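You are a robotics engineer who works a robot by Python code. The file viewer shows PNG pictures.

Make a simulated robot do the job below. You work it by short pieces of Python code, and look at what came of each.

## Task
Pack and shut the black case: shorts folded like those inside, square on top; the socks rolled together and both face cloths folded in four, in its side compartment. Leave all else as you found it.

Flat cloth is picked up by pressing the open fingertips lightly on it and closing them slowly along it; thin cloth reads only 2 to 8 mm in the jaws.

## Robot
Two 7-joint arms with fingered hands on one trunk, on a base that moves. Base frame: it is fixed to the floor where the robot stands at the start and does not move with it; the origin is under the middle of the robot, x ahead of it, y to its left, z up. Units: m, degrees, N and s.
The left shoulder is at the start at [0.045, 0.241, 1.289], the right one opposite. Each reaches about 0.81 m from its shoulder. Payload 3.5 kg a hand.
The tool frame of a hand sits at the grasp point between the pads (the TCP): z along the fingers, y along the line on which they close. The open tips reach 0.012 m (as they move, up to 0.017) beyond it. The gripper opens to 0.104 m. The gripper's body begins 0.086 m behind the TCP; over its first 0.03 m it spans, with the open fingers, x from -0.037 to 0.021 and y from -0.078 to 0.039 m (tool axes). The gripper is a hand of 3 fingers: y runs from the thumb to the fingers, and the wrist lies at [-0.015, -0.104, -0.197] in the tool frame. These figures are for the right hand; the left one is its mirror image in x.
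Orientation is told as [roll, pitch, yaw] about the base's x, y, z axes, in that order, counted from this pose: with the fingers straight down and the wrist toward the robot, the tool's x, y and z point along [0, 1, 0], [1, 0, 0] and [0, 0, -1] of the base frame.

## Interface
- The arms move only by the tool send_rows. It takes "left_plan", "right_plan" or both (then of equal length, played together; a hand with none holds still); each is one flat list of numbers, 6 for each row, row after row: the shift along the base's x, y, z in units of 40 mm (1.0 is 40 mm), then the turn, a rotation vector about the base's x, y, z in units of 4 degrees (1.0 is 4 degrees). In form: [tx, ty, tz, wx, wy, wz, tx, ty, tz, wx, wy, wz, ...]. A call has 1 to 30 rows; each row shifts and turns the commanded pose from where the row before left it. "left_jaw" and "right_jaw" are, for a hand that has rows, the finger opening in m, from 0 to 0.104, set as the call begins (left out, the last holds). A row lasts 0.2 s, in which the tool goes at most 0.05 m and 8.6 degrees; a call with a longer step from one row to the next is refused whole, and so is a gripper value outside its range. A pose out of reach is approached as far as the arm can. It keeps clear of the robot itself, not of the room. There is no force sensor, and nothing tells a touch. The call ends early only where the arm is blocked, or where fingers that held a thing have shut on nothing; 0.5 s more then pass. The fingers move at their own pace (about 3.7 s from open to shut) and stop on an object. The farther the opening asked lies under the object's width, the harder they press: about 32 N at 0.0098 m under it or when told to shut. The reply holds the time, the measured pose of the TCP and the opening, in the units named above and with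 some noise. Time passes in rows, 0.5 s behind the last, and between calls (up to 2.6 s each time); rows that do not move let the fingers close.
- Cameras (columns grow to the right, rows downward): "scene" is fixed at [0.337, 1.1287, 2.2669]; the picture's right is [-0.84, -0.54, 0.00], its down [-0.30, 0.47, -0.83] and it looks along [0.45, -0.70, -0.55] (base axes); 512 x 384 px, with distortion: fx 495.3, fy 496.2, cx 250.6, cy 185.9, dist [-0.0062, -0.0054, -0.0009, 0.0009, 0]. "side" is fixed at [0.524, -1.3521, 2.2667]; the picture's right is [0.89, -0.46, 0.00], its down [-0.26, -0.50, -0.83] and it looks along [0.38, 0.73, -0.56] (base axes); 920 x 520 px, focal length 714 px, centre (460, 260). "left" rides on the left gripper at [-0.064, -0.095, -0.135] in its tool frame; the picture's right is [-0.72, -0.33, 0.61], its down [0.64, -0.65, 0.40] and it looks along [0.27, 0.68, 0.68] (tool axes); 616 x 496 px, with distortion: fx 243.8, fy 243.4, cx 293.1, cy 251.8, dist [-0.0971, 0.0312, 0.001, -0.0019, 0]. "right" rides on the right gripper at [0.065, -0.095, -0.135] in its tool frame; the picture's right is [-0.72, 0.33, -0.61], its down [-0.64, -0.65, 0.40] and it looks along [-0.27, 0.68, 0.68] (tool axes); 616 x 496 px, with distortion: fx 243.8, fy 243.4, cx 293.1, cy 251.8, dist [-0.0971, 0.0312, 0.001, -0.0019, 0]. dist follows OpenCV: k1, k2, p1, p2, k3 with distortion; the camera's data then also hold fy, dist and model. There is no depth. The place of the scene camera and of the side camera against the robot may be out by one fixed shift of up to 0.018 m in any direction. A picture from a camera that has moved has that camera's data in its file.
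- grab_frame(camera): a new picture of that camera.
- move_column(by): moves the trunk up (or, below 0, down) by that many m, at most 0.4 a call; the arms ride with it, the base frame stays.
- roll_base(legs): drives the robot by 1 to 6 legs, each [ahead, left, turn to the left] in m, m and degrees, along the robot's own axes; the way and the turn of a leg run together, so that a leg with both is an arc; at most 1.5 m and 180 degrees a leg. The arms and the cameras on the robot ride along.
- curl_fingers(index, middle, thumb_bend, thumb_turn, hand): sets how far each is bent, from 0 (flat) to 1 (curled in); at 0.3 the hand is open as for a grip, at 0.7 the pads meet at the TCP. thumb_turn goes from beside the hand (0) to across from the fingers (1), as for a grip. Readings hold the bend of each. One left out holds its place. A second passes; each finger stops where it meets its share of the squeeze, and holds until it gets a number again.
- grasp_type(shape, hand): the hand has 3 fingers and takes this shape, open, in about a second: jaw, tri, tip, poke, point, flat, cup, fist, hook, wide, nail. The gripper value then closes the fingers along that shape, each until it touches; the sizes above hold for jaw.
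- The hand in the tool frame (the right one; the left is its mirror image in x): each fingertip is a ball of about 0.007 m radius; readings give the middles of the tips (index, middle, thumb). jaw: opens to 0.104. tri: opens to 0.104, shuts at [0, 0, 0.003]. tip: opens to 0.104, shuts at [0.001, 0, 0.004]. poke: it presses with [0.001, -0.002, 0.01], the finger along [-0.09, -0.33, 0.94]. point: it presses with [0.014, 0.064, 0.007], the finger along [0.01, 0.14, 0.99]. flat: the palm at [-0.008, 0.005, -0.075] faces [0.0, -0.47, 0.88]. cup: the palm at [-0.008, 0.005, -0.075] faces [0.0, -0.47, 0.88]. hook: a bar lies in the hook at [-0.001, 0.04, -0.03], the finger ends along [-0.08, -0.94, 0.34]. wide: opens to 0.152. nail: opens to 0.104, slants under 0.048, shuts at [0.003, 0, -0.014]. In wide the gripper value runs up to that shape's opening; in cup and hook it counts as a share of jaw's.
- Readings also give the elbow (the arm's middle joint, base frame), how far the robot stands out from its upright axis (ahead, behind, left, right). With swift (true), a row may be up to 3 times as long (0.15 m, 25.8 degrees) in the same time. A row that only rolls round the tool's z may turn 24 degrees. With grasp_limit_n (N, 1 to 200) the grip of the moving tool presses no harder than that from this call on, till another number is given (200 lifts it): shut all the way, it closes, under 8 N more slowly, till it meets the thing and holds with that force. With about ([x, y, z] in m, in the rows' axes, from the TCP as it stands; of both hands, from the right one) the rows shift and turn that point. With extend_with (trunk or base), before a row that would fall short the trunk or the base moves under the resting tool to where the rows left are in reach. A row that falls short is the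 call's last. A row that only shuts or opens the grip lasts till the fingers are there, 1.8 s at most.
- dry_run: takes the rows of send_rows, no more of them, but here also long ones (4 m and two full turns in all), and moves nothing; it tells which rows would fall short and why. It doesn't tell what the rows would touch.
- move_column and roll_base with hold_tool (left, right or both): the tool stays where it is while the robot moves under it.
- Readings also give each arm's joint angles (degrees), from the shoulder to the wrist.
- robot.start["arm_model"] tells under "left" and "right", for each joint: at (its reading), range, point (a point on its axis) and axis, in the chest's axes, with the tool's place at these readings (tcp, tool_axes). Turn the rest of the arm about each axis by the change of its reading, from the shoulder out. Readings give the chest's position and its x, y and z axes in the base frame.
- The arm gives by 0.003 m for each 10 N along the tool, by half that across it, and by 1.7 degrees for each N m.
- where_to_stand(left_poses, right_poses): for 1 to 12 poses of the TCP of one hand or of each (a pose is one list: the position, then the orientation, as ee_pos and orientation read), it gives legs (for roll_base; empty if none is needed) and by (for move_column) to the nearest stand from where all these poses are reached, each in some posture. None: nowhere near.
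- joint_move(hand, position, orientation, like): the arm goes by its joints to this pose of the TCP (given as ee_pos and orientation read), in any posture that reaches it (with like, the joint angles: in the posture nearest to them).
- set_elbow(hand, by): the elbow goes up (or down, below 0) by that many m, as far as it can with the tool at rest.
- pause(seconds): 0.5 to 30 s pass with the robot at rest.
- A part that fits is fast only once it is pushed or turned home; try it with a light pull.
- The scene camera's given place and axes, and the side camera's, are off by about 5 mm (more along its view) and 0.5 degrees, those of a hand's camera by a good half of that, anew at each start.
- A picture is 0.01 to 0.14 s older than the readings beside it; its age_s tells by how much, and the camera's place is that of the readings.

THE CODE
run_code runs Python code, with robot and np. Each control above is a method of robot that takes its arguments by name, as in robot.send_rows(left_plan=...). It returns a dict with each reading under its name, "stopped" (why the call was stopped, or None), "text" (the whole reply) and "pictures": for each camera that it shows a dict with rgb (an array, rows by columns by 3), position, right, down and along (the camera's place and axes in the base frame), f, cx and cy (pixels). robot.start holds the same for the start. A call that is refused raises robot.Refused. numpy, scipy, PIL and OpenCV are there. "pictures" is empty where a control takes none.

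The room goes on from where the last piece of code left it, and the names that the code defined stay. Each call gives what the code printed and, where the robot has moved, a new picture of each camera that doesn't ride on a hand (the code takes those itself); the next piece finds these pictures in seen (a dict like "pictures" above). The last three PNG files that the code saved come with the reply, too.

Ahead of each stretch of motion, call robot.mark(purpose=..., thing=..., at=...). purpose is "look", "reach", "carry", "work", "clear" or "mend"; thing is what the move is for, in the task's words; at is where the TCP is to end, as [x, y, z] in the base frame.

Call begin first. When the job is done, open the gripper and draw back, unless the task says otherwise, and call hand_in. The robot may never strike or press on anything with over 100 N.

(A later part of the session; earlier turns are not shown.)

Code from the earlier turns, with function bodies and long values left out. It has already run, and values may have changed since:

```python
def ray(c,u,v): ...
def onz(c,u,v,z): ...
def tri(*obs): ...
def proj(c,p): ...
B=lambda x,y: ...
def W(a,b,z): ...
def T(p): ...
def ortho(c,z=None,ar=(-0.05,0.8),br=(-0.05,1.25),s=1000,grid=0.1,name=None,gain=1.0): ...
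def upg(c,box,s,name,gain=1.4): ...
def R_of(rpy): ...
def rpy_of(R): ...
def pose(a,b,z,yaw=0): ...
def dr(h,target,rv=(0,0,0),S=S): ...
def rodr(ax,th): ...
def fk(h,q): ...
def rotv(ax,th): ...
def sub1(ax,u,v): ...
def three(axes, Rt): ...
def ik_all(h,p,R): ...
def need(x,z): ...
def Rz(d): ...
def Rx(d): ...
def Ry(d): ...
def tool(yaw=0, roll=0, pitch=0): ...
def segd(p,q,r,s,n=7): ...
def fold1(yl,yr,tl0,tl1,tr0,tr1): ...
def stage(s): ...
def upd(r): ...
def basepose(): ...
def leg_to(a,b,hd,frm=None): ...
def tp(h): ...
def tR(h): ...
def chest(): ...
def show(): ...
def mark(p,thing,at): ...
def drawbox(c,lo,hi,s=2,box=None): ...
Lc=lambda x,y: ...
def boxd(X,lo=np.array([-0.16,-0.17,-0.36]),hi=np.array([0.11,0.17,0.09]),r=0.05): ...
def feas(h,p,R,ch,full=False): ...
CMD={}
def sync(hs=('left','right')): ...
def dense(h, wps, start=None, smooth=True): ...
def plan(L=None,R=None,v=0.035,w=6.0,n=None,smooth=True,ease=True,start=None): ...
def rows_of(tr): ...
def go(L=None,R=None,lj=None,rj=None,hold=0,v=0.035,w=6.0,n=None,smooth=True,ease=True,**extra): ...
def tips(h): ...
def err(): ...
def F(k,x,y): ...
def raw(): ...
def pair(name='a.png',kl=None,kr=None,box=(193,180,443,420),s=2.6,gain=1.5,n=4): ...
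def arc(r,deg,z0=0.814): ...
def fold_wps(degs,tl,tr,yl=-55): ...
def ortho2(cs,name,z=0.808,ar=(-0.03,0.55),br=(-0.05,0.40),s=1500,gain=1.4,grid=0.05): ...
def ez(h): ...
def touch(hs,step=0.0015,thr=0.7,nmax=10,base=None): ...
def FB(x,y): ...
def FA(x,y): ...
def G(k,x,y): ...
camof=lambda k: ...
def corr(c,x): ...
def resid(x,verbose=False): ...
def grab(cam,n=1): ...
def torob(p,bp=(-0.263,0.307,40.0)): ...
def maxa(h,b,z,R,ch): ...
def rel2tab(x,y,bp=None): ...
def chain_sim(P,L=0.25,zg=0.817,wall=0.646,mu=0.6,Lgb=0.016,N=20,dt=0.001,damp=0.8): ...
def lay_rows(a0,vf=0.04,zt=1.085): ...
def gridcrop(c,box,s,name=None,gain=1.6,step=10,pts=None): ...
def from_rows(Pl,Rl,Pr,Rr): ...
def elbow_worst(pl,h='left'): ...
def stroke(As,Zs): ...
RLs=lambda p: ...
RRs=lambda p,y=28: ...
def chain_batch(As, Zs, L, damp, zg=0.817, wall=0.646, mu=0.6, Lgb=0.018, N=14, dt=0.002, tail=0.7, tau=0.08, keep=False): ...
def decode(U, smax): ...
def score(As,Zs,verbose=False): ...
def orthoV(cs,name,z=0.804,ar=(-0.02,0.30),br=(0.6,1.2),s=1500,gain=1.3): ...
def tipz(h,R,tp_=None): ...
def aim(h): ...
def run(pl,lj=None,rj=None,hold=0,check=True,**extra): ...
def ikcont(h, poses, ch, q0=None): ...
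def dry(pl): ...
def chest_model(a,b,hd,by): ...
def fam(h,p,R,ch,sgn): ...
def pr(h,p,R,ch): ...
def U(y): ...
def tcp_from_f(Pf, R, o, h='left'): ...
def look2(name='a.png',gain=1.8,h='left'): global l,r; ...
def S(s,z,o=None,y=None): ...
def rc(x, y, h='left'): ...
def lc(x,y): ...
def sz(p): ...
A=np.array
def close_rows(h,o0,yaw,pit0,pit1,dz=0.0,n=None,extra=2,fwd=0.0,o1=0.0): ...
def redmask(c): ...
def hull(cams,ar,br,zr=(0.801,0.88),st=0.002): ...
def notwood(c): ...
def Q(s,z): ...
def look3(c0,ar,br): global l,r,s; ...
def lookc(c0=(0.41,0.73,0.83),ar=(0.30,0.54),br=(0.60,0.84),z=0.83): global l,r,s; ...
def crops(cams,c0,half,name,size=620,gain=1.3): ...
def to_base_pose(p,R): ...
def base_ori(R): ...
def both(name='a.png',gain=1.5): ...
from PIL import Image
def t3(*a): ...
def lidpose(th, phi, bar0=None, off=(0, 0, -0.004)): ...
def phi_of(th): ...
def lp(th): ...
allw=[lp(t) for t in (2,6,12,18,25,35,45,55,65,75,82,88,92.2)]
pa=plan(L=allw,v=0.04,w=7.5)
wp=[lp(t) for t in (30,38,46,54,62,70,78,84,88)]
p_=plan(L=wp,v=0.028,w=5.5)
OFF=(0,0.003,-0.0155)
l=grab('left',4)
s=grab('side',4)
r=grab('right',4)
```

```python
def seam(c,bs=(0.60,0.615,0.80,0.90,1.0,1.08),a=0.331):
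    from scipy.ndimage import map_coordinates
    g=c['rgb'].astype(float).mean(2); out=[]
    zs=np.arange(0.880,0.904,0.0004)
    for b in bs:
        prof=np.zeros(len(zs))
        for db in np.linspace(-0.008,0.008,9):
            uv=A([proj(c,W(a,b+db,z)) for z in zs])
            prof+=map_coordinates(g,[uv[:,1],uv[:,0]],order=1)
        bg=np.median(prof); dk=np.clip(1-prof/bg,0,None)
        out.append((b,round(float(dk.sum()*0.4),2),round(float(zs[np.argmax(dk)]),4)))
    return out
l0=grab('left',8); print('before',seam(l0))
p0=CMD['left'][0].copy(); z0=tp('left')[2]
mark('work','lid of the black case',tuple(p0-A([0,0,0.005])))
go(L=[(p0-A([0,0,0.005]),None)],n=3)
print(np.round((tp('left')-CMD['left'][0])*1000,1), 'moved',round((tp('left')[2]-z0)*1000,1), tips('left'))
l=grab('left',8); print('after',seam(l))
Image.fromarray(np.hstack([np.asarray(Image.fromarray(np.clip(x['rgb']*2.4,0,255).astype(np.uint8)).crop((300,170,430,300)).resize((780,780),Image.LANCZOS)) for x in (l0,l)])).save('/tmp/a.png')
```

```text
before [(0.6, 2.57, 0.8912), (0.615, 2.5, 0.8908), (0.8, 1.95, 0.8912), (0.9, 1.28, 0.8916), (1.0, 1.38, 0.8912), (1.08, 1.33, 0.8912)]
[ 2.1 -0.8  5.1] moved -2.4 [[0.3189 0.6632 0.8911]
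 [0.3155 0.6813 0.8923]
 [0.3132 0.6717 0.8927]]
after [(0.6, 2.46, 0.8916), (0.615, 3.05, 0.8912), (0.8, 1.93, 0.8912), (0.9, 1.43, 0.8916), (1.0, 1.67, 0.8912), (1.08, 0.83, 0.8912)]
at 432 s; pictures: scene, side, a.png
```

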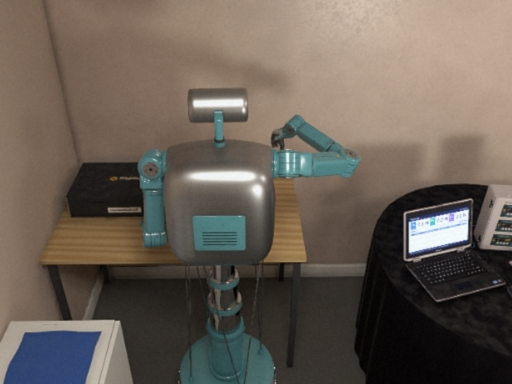

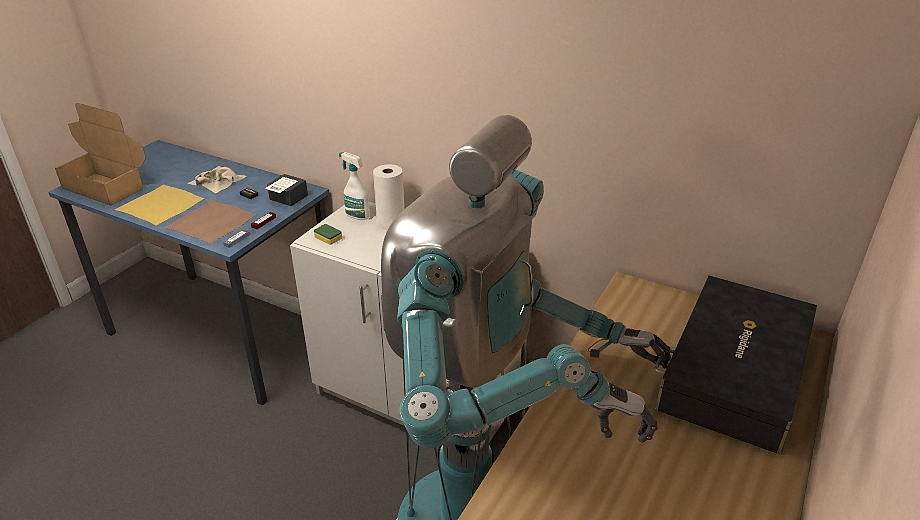

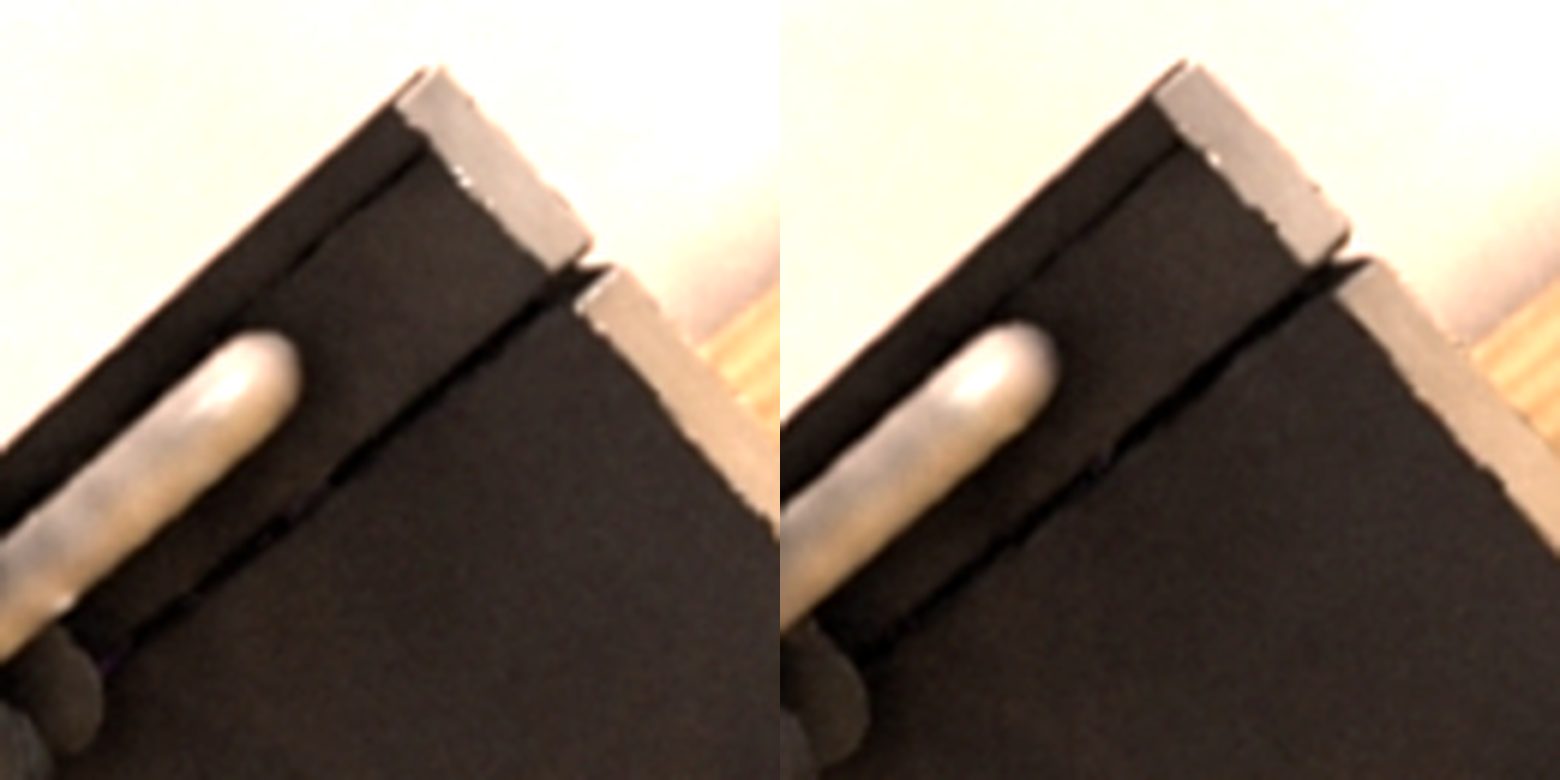

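```python
mark('clear','lid of the black case',(0.26,0.671,0.94))
pr_,Rr_=lidpose(92.2,-42,off=(0,0.002,-0.011))
go(L=[(pr_,Rr_)],n=5,lj=0.023,grasp_limit_n=200)
show(); print(tips('left'), np.round((tp('left')-CMD['left'][0])*1000,1))
l=grab('left',3); s=grab('side',3)
gridcrop(l,(220,190,420,350),5,name='/tmp/a.png',gain=2.2,step=10)
gridcrop(s,(620,320,720,400),9,name='/tmp/b.png',gain=1.8,step=10)
```

```text
t 433.1 base [-0.148  0.35   0.208] chest [-0.1369  0.3491  1.3702] pitch 1.9 travel [-0.464, 0.29]
left [0.3054 0.6709 0.8995] rpy [ -0.1 -48.2   0.4] open 0.0224 bend [0.61, 0.62, 0.62, 1.0] q [-10.9, 4.1, 13.3, 82.5, -39.1, 19.8, 43.4] elbow [-0.1565  0.618   1.07  ]
right [0.3504 0.1095 1.169 ] rpy [-0.1 -7.8 21.7] open 0.0502 bend [0.51, 0.51, 0.5, 1.0] q [56.6, 58.9, -50.0, 115.9, 56.6, -65.3, 29.3] elbow [ 0.0369 -0.1382  1.284 ]
[[0.3212 0.6634 0.9107]
 [0.3204 0.6815 0.9108]
 [0.2947 0.6703 0.8828]] [-0.4 -0.2  1.5]
at 433 s; pictures: scene, side, a.png, b.png
```

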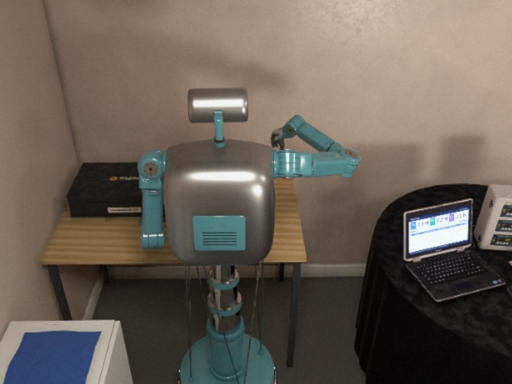

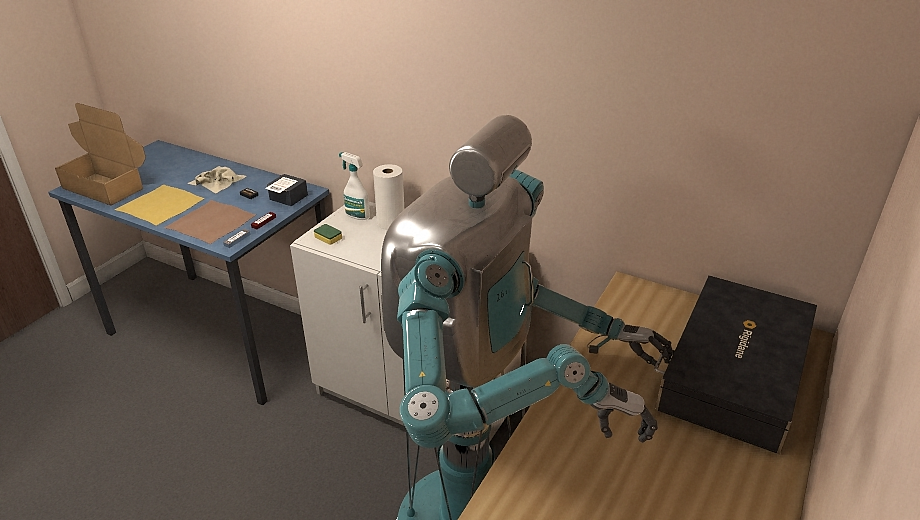

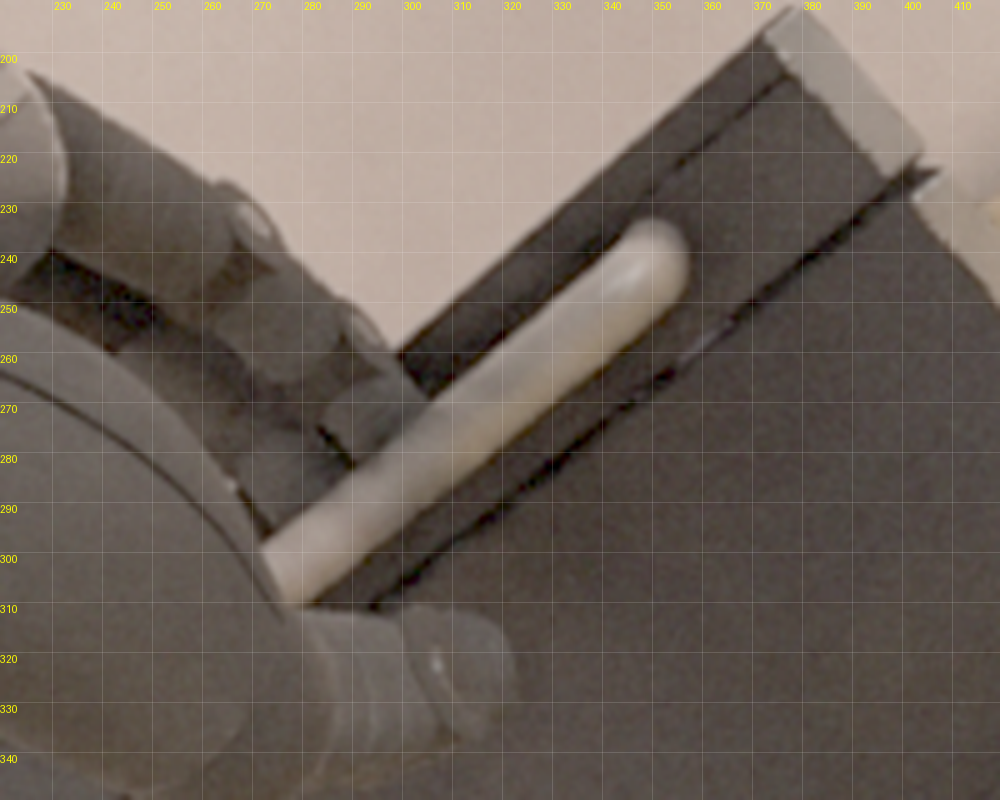

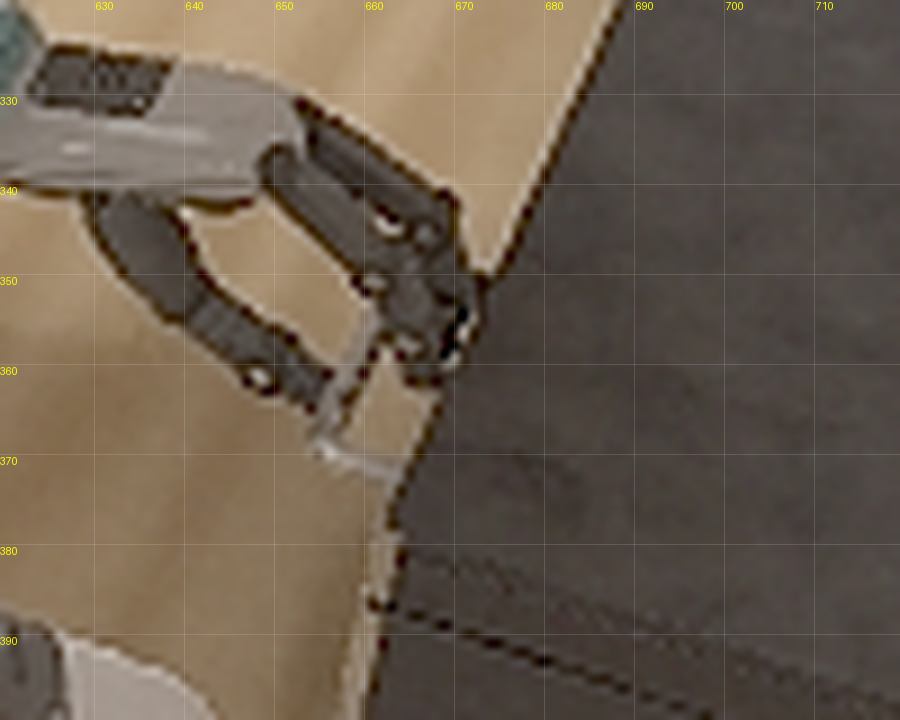

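```python
p1=pr_-Rr_@A([0,0,0.04])
mark('clear','lid of the black case',(0.21,0.675,1.0))
pa=plan(L=[(p1,Rr_)],n=4); pb=plan(L=[(p1,Rr_),(A([0.21,0.675,1.0]),tool(0,0,-42))],v=0.03); print(dry(pb))
run(pa)
go(L=[(A([0.21,0.675,1.0]),tool(0,0,-42))],lj=0.07,n=6,hold=2)
show()
l=grab('left',6); s=grab('side',6); sc=grab('scene',4)
print(seam(l))
Image.fromarray(np.clip(l['rgb']*1.7,0,255).astype(np.uint8)).resize((1232,992),Image.LANCZOS).save('/tmp/a.png')
s0=robot.start['pictures']['side']['rgb'].astype(float)
Image.fromarray(np.vstack([s0,s['rgb']]).astype(np.uint8)).save('/tmp/b.png')
sc0=robot.start['pictures']['scene']['rgb'].astype(float)
Image.fromarray(np.hstack([sc0,sc['rgb']]).astype(np.uint8)).resize((1536,576),Image.LANCZOS).save('/tmp/c.png')
```

```text
every row is in reach
t 436.0 base [-0.148  0.35   0.208] chest [-0.137   0.3489  1.3702] pitch 1.9 travel [-0.464, 0.29]
left [0.209  0.6741 1.0015] rpy [  0.1 -42.4   0.2] open 0.0713 bend [0.43, 0.43, 0.43, 0.99] q [-37.9, 21.2, 7.7, 122.5, -32.6, -6.5, 54.7] elbow [-0.2745  0.7026  1.136 ]
right [0.3504 0.1094 1.1689] rpy [-0.1 -7.8 21.7] open 0.0502 bend [0.51, 0.51, 0.5, 1.0] q [56.6, 58.9, -50.0, 115.9, 56.6, -65.3, 29.3] elbow [ 0.0369 -0.1382  1.283 ]
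[(0.6, 2.28, 0.8912), (0.615, 4.51, 0.8848), (0.8, 1.52, 0.8892), (0.9, 1.12, 0.8908), (1.0, 1.44, 0.8904), (1.08, 0.95, 0.89)]
at 436 s; pictures: scene, side, a.png, b.png, c.png
```

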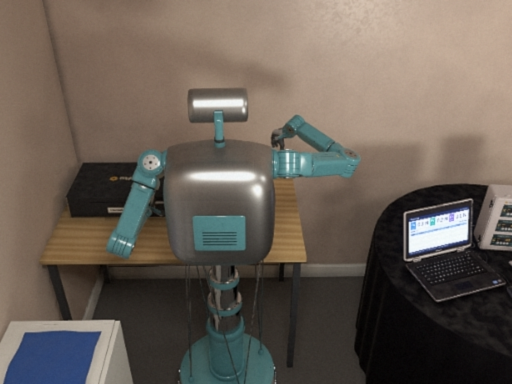

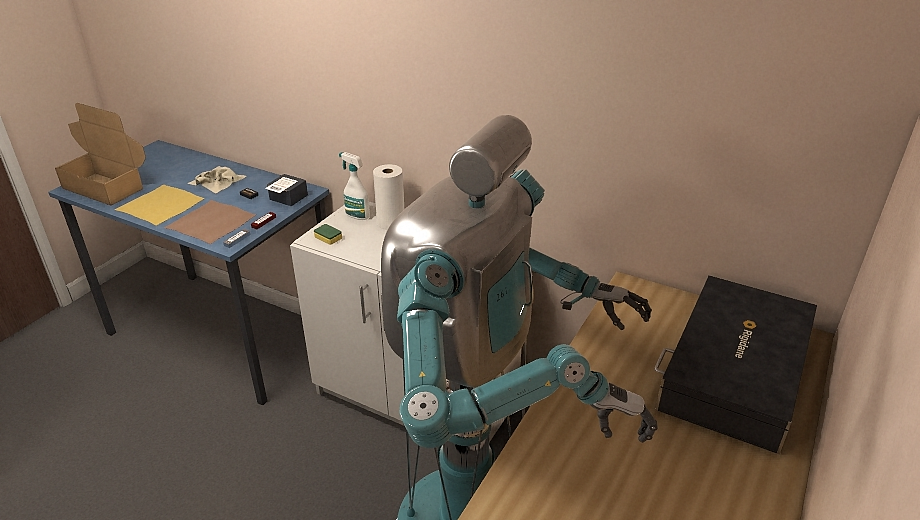

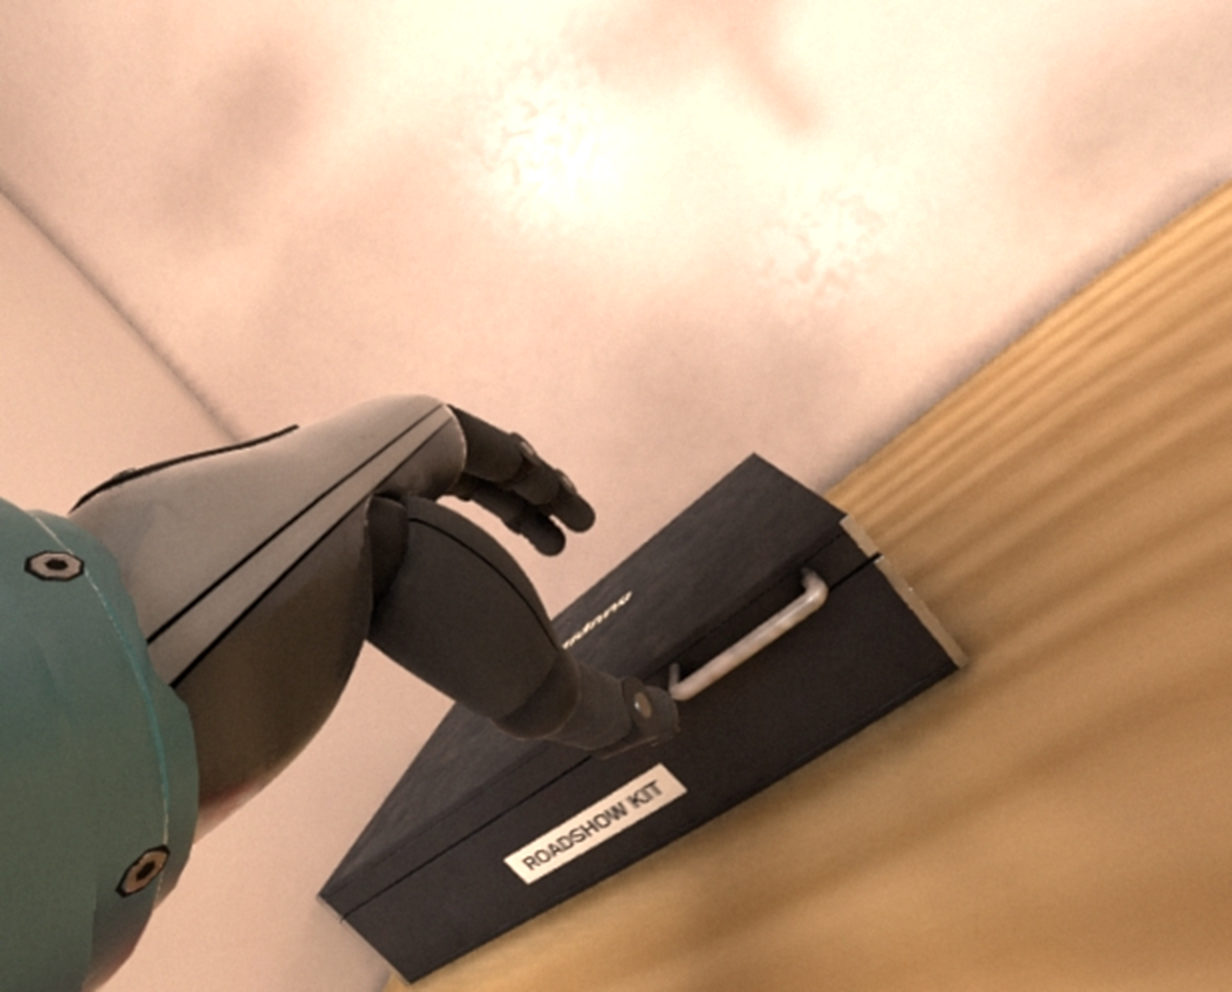

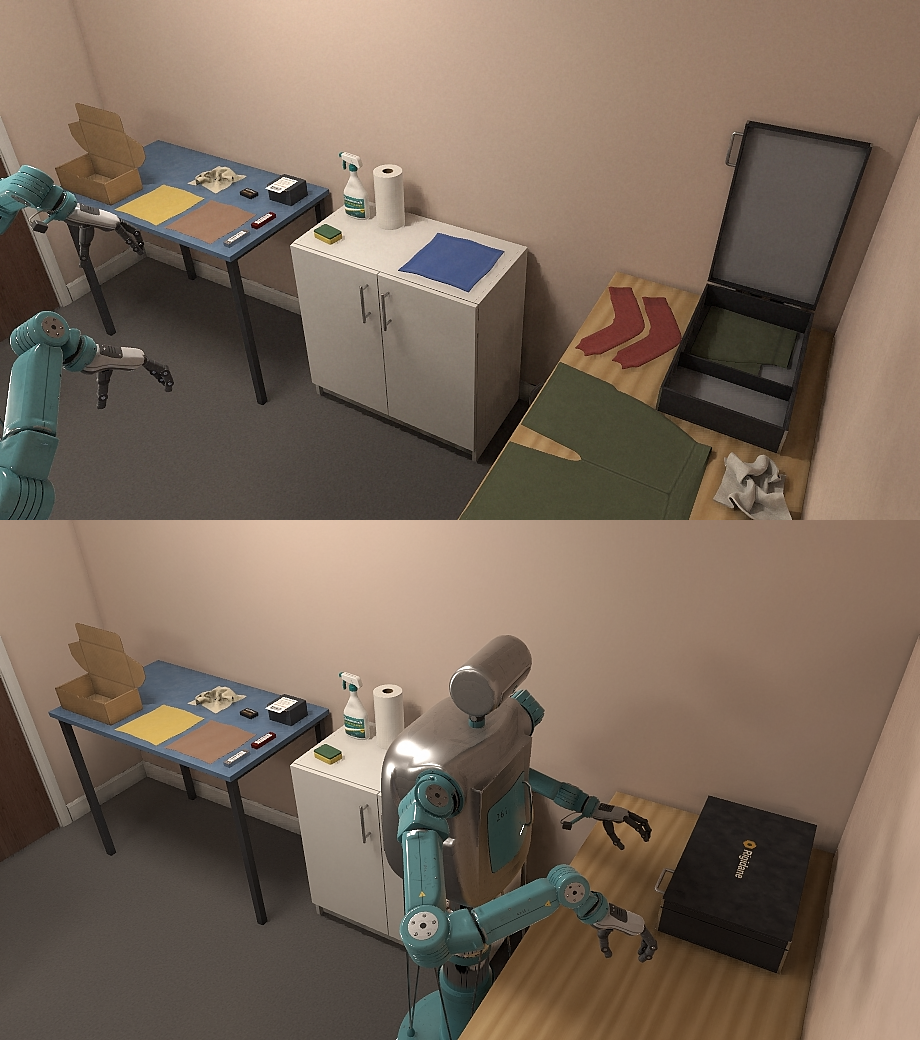

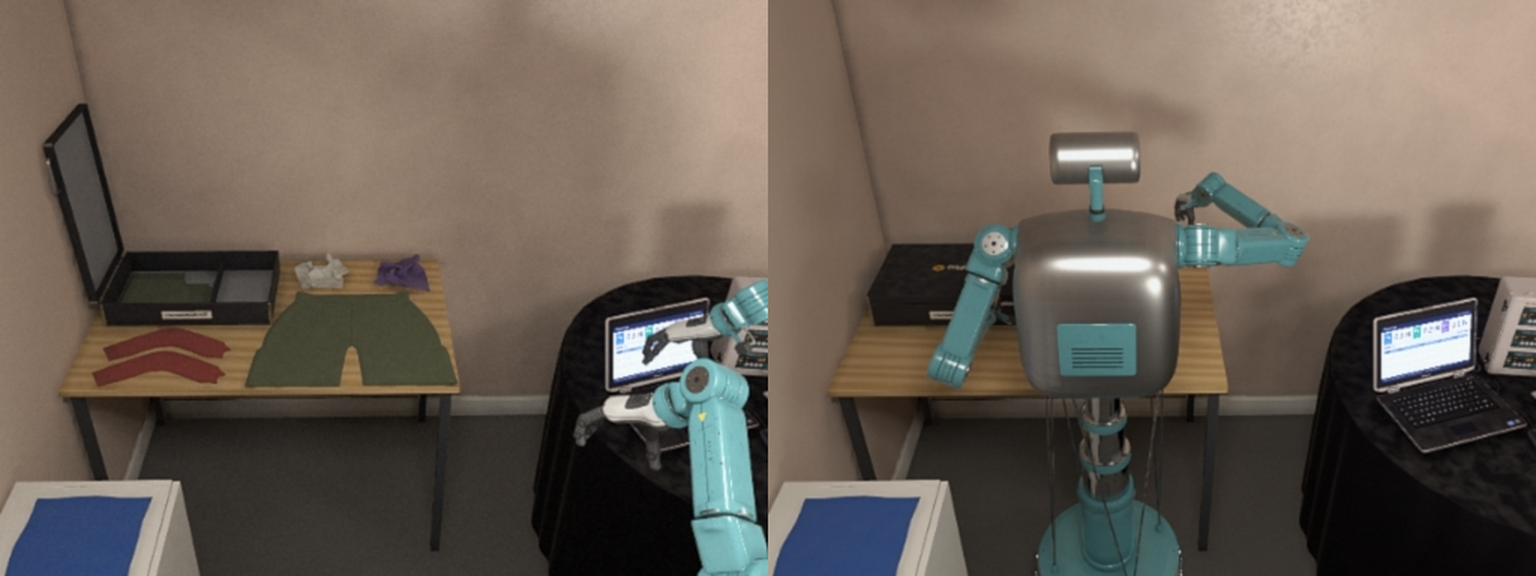

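Request:
hand_in()

```text
Handed in.
```

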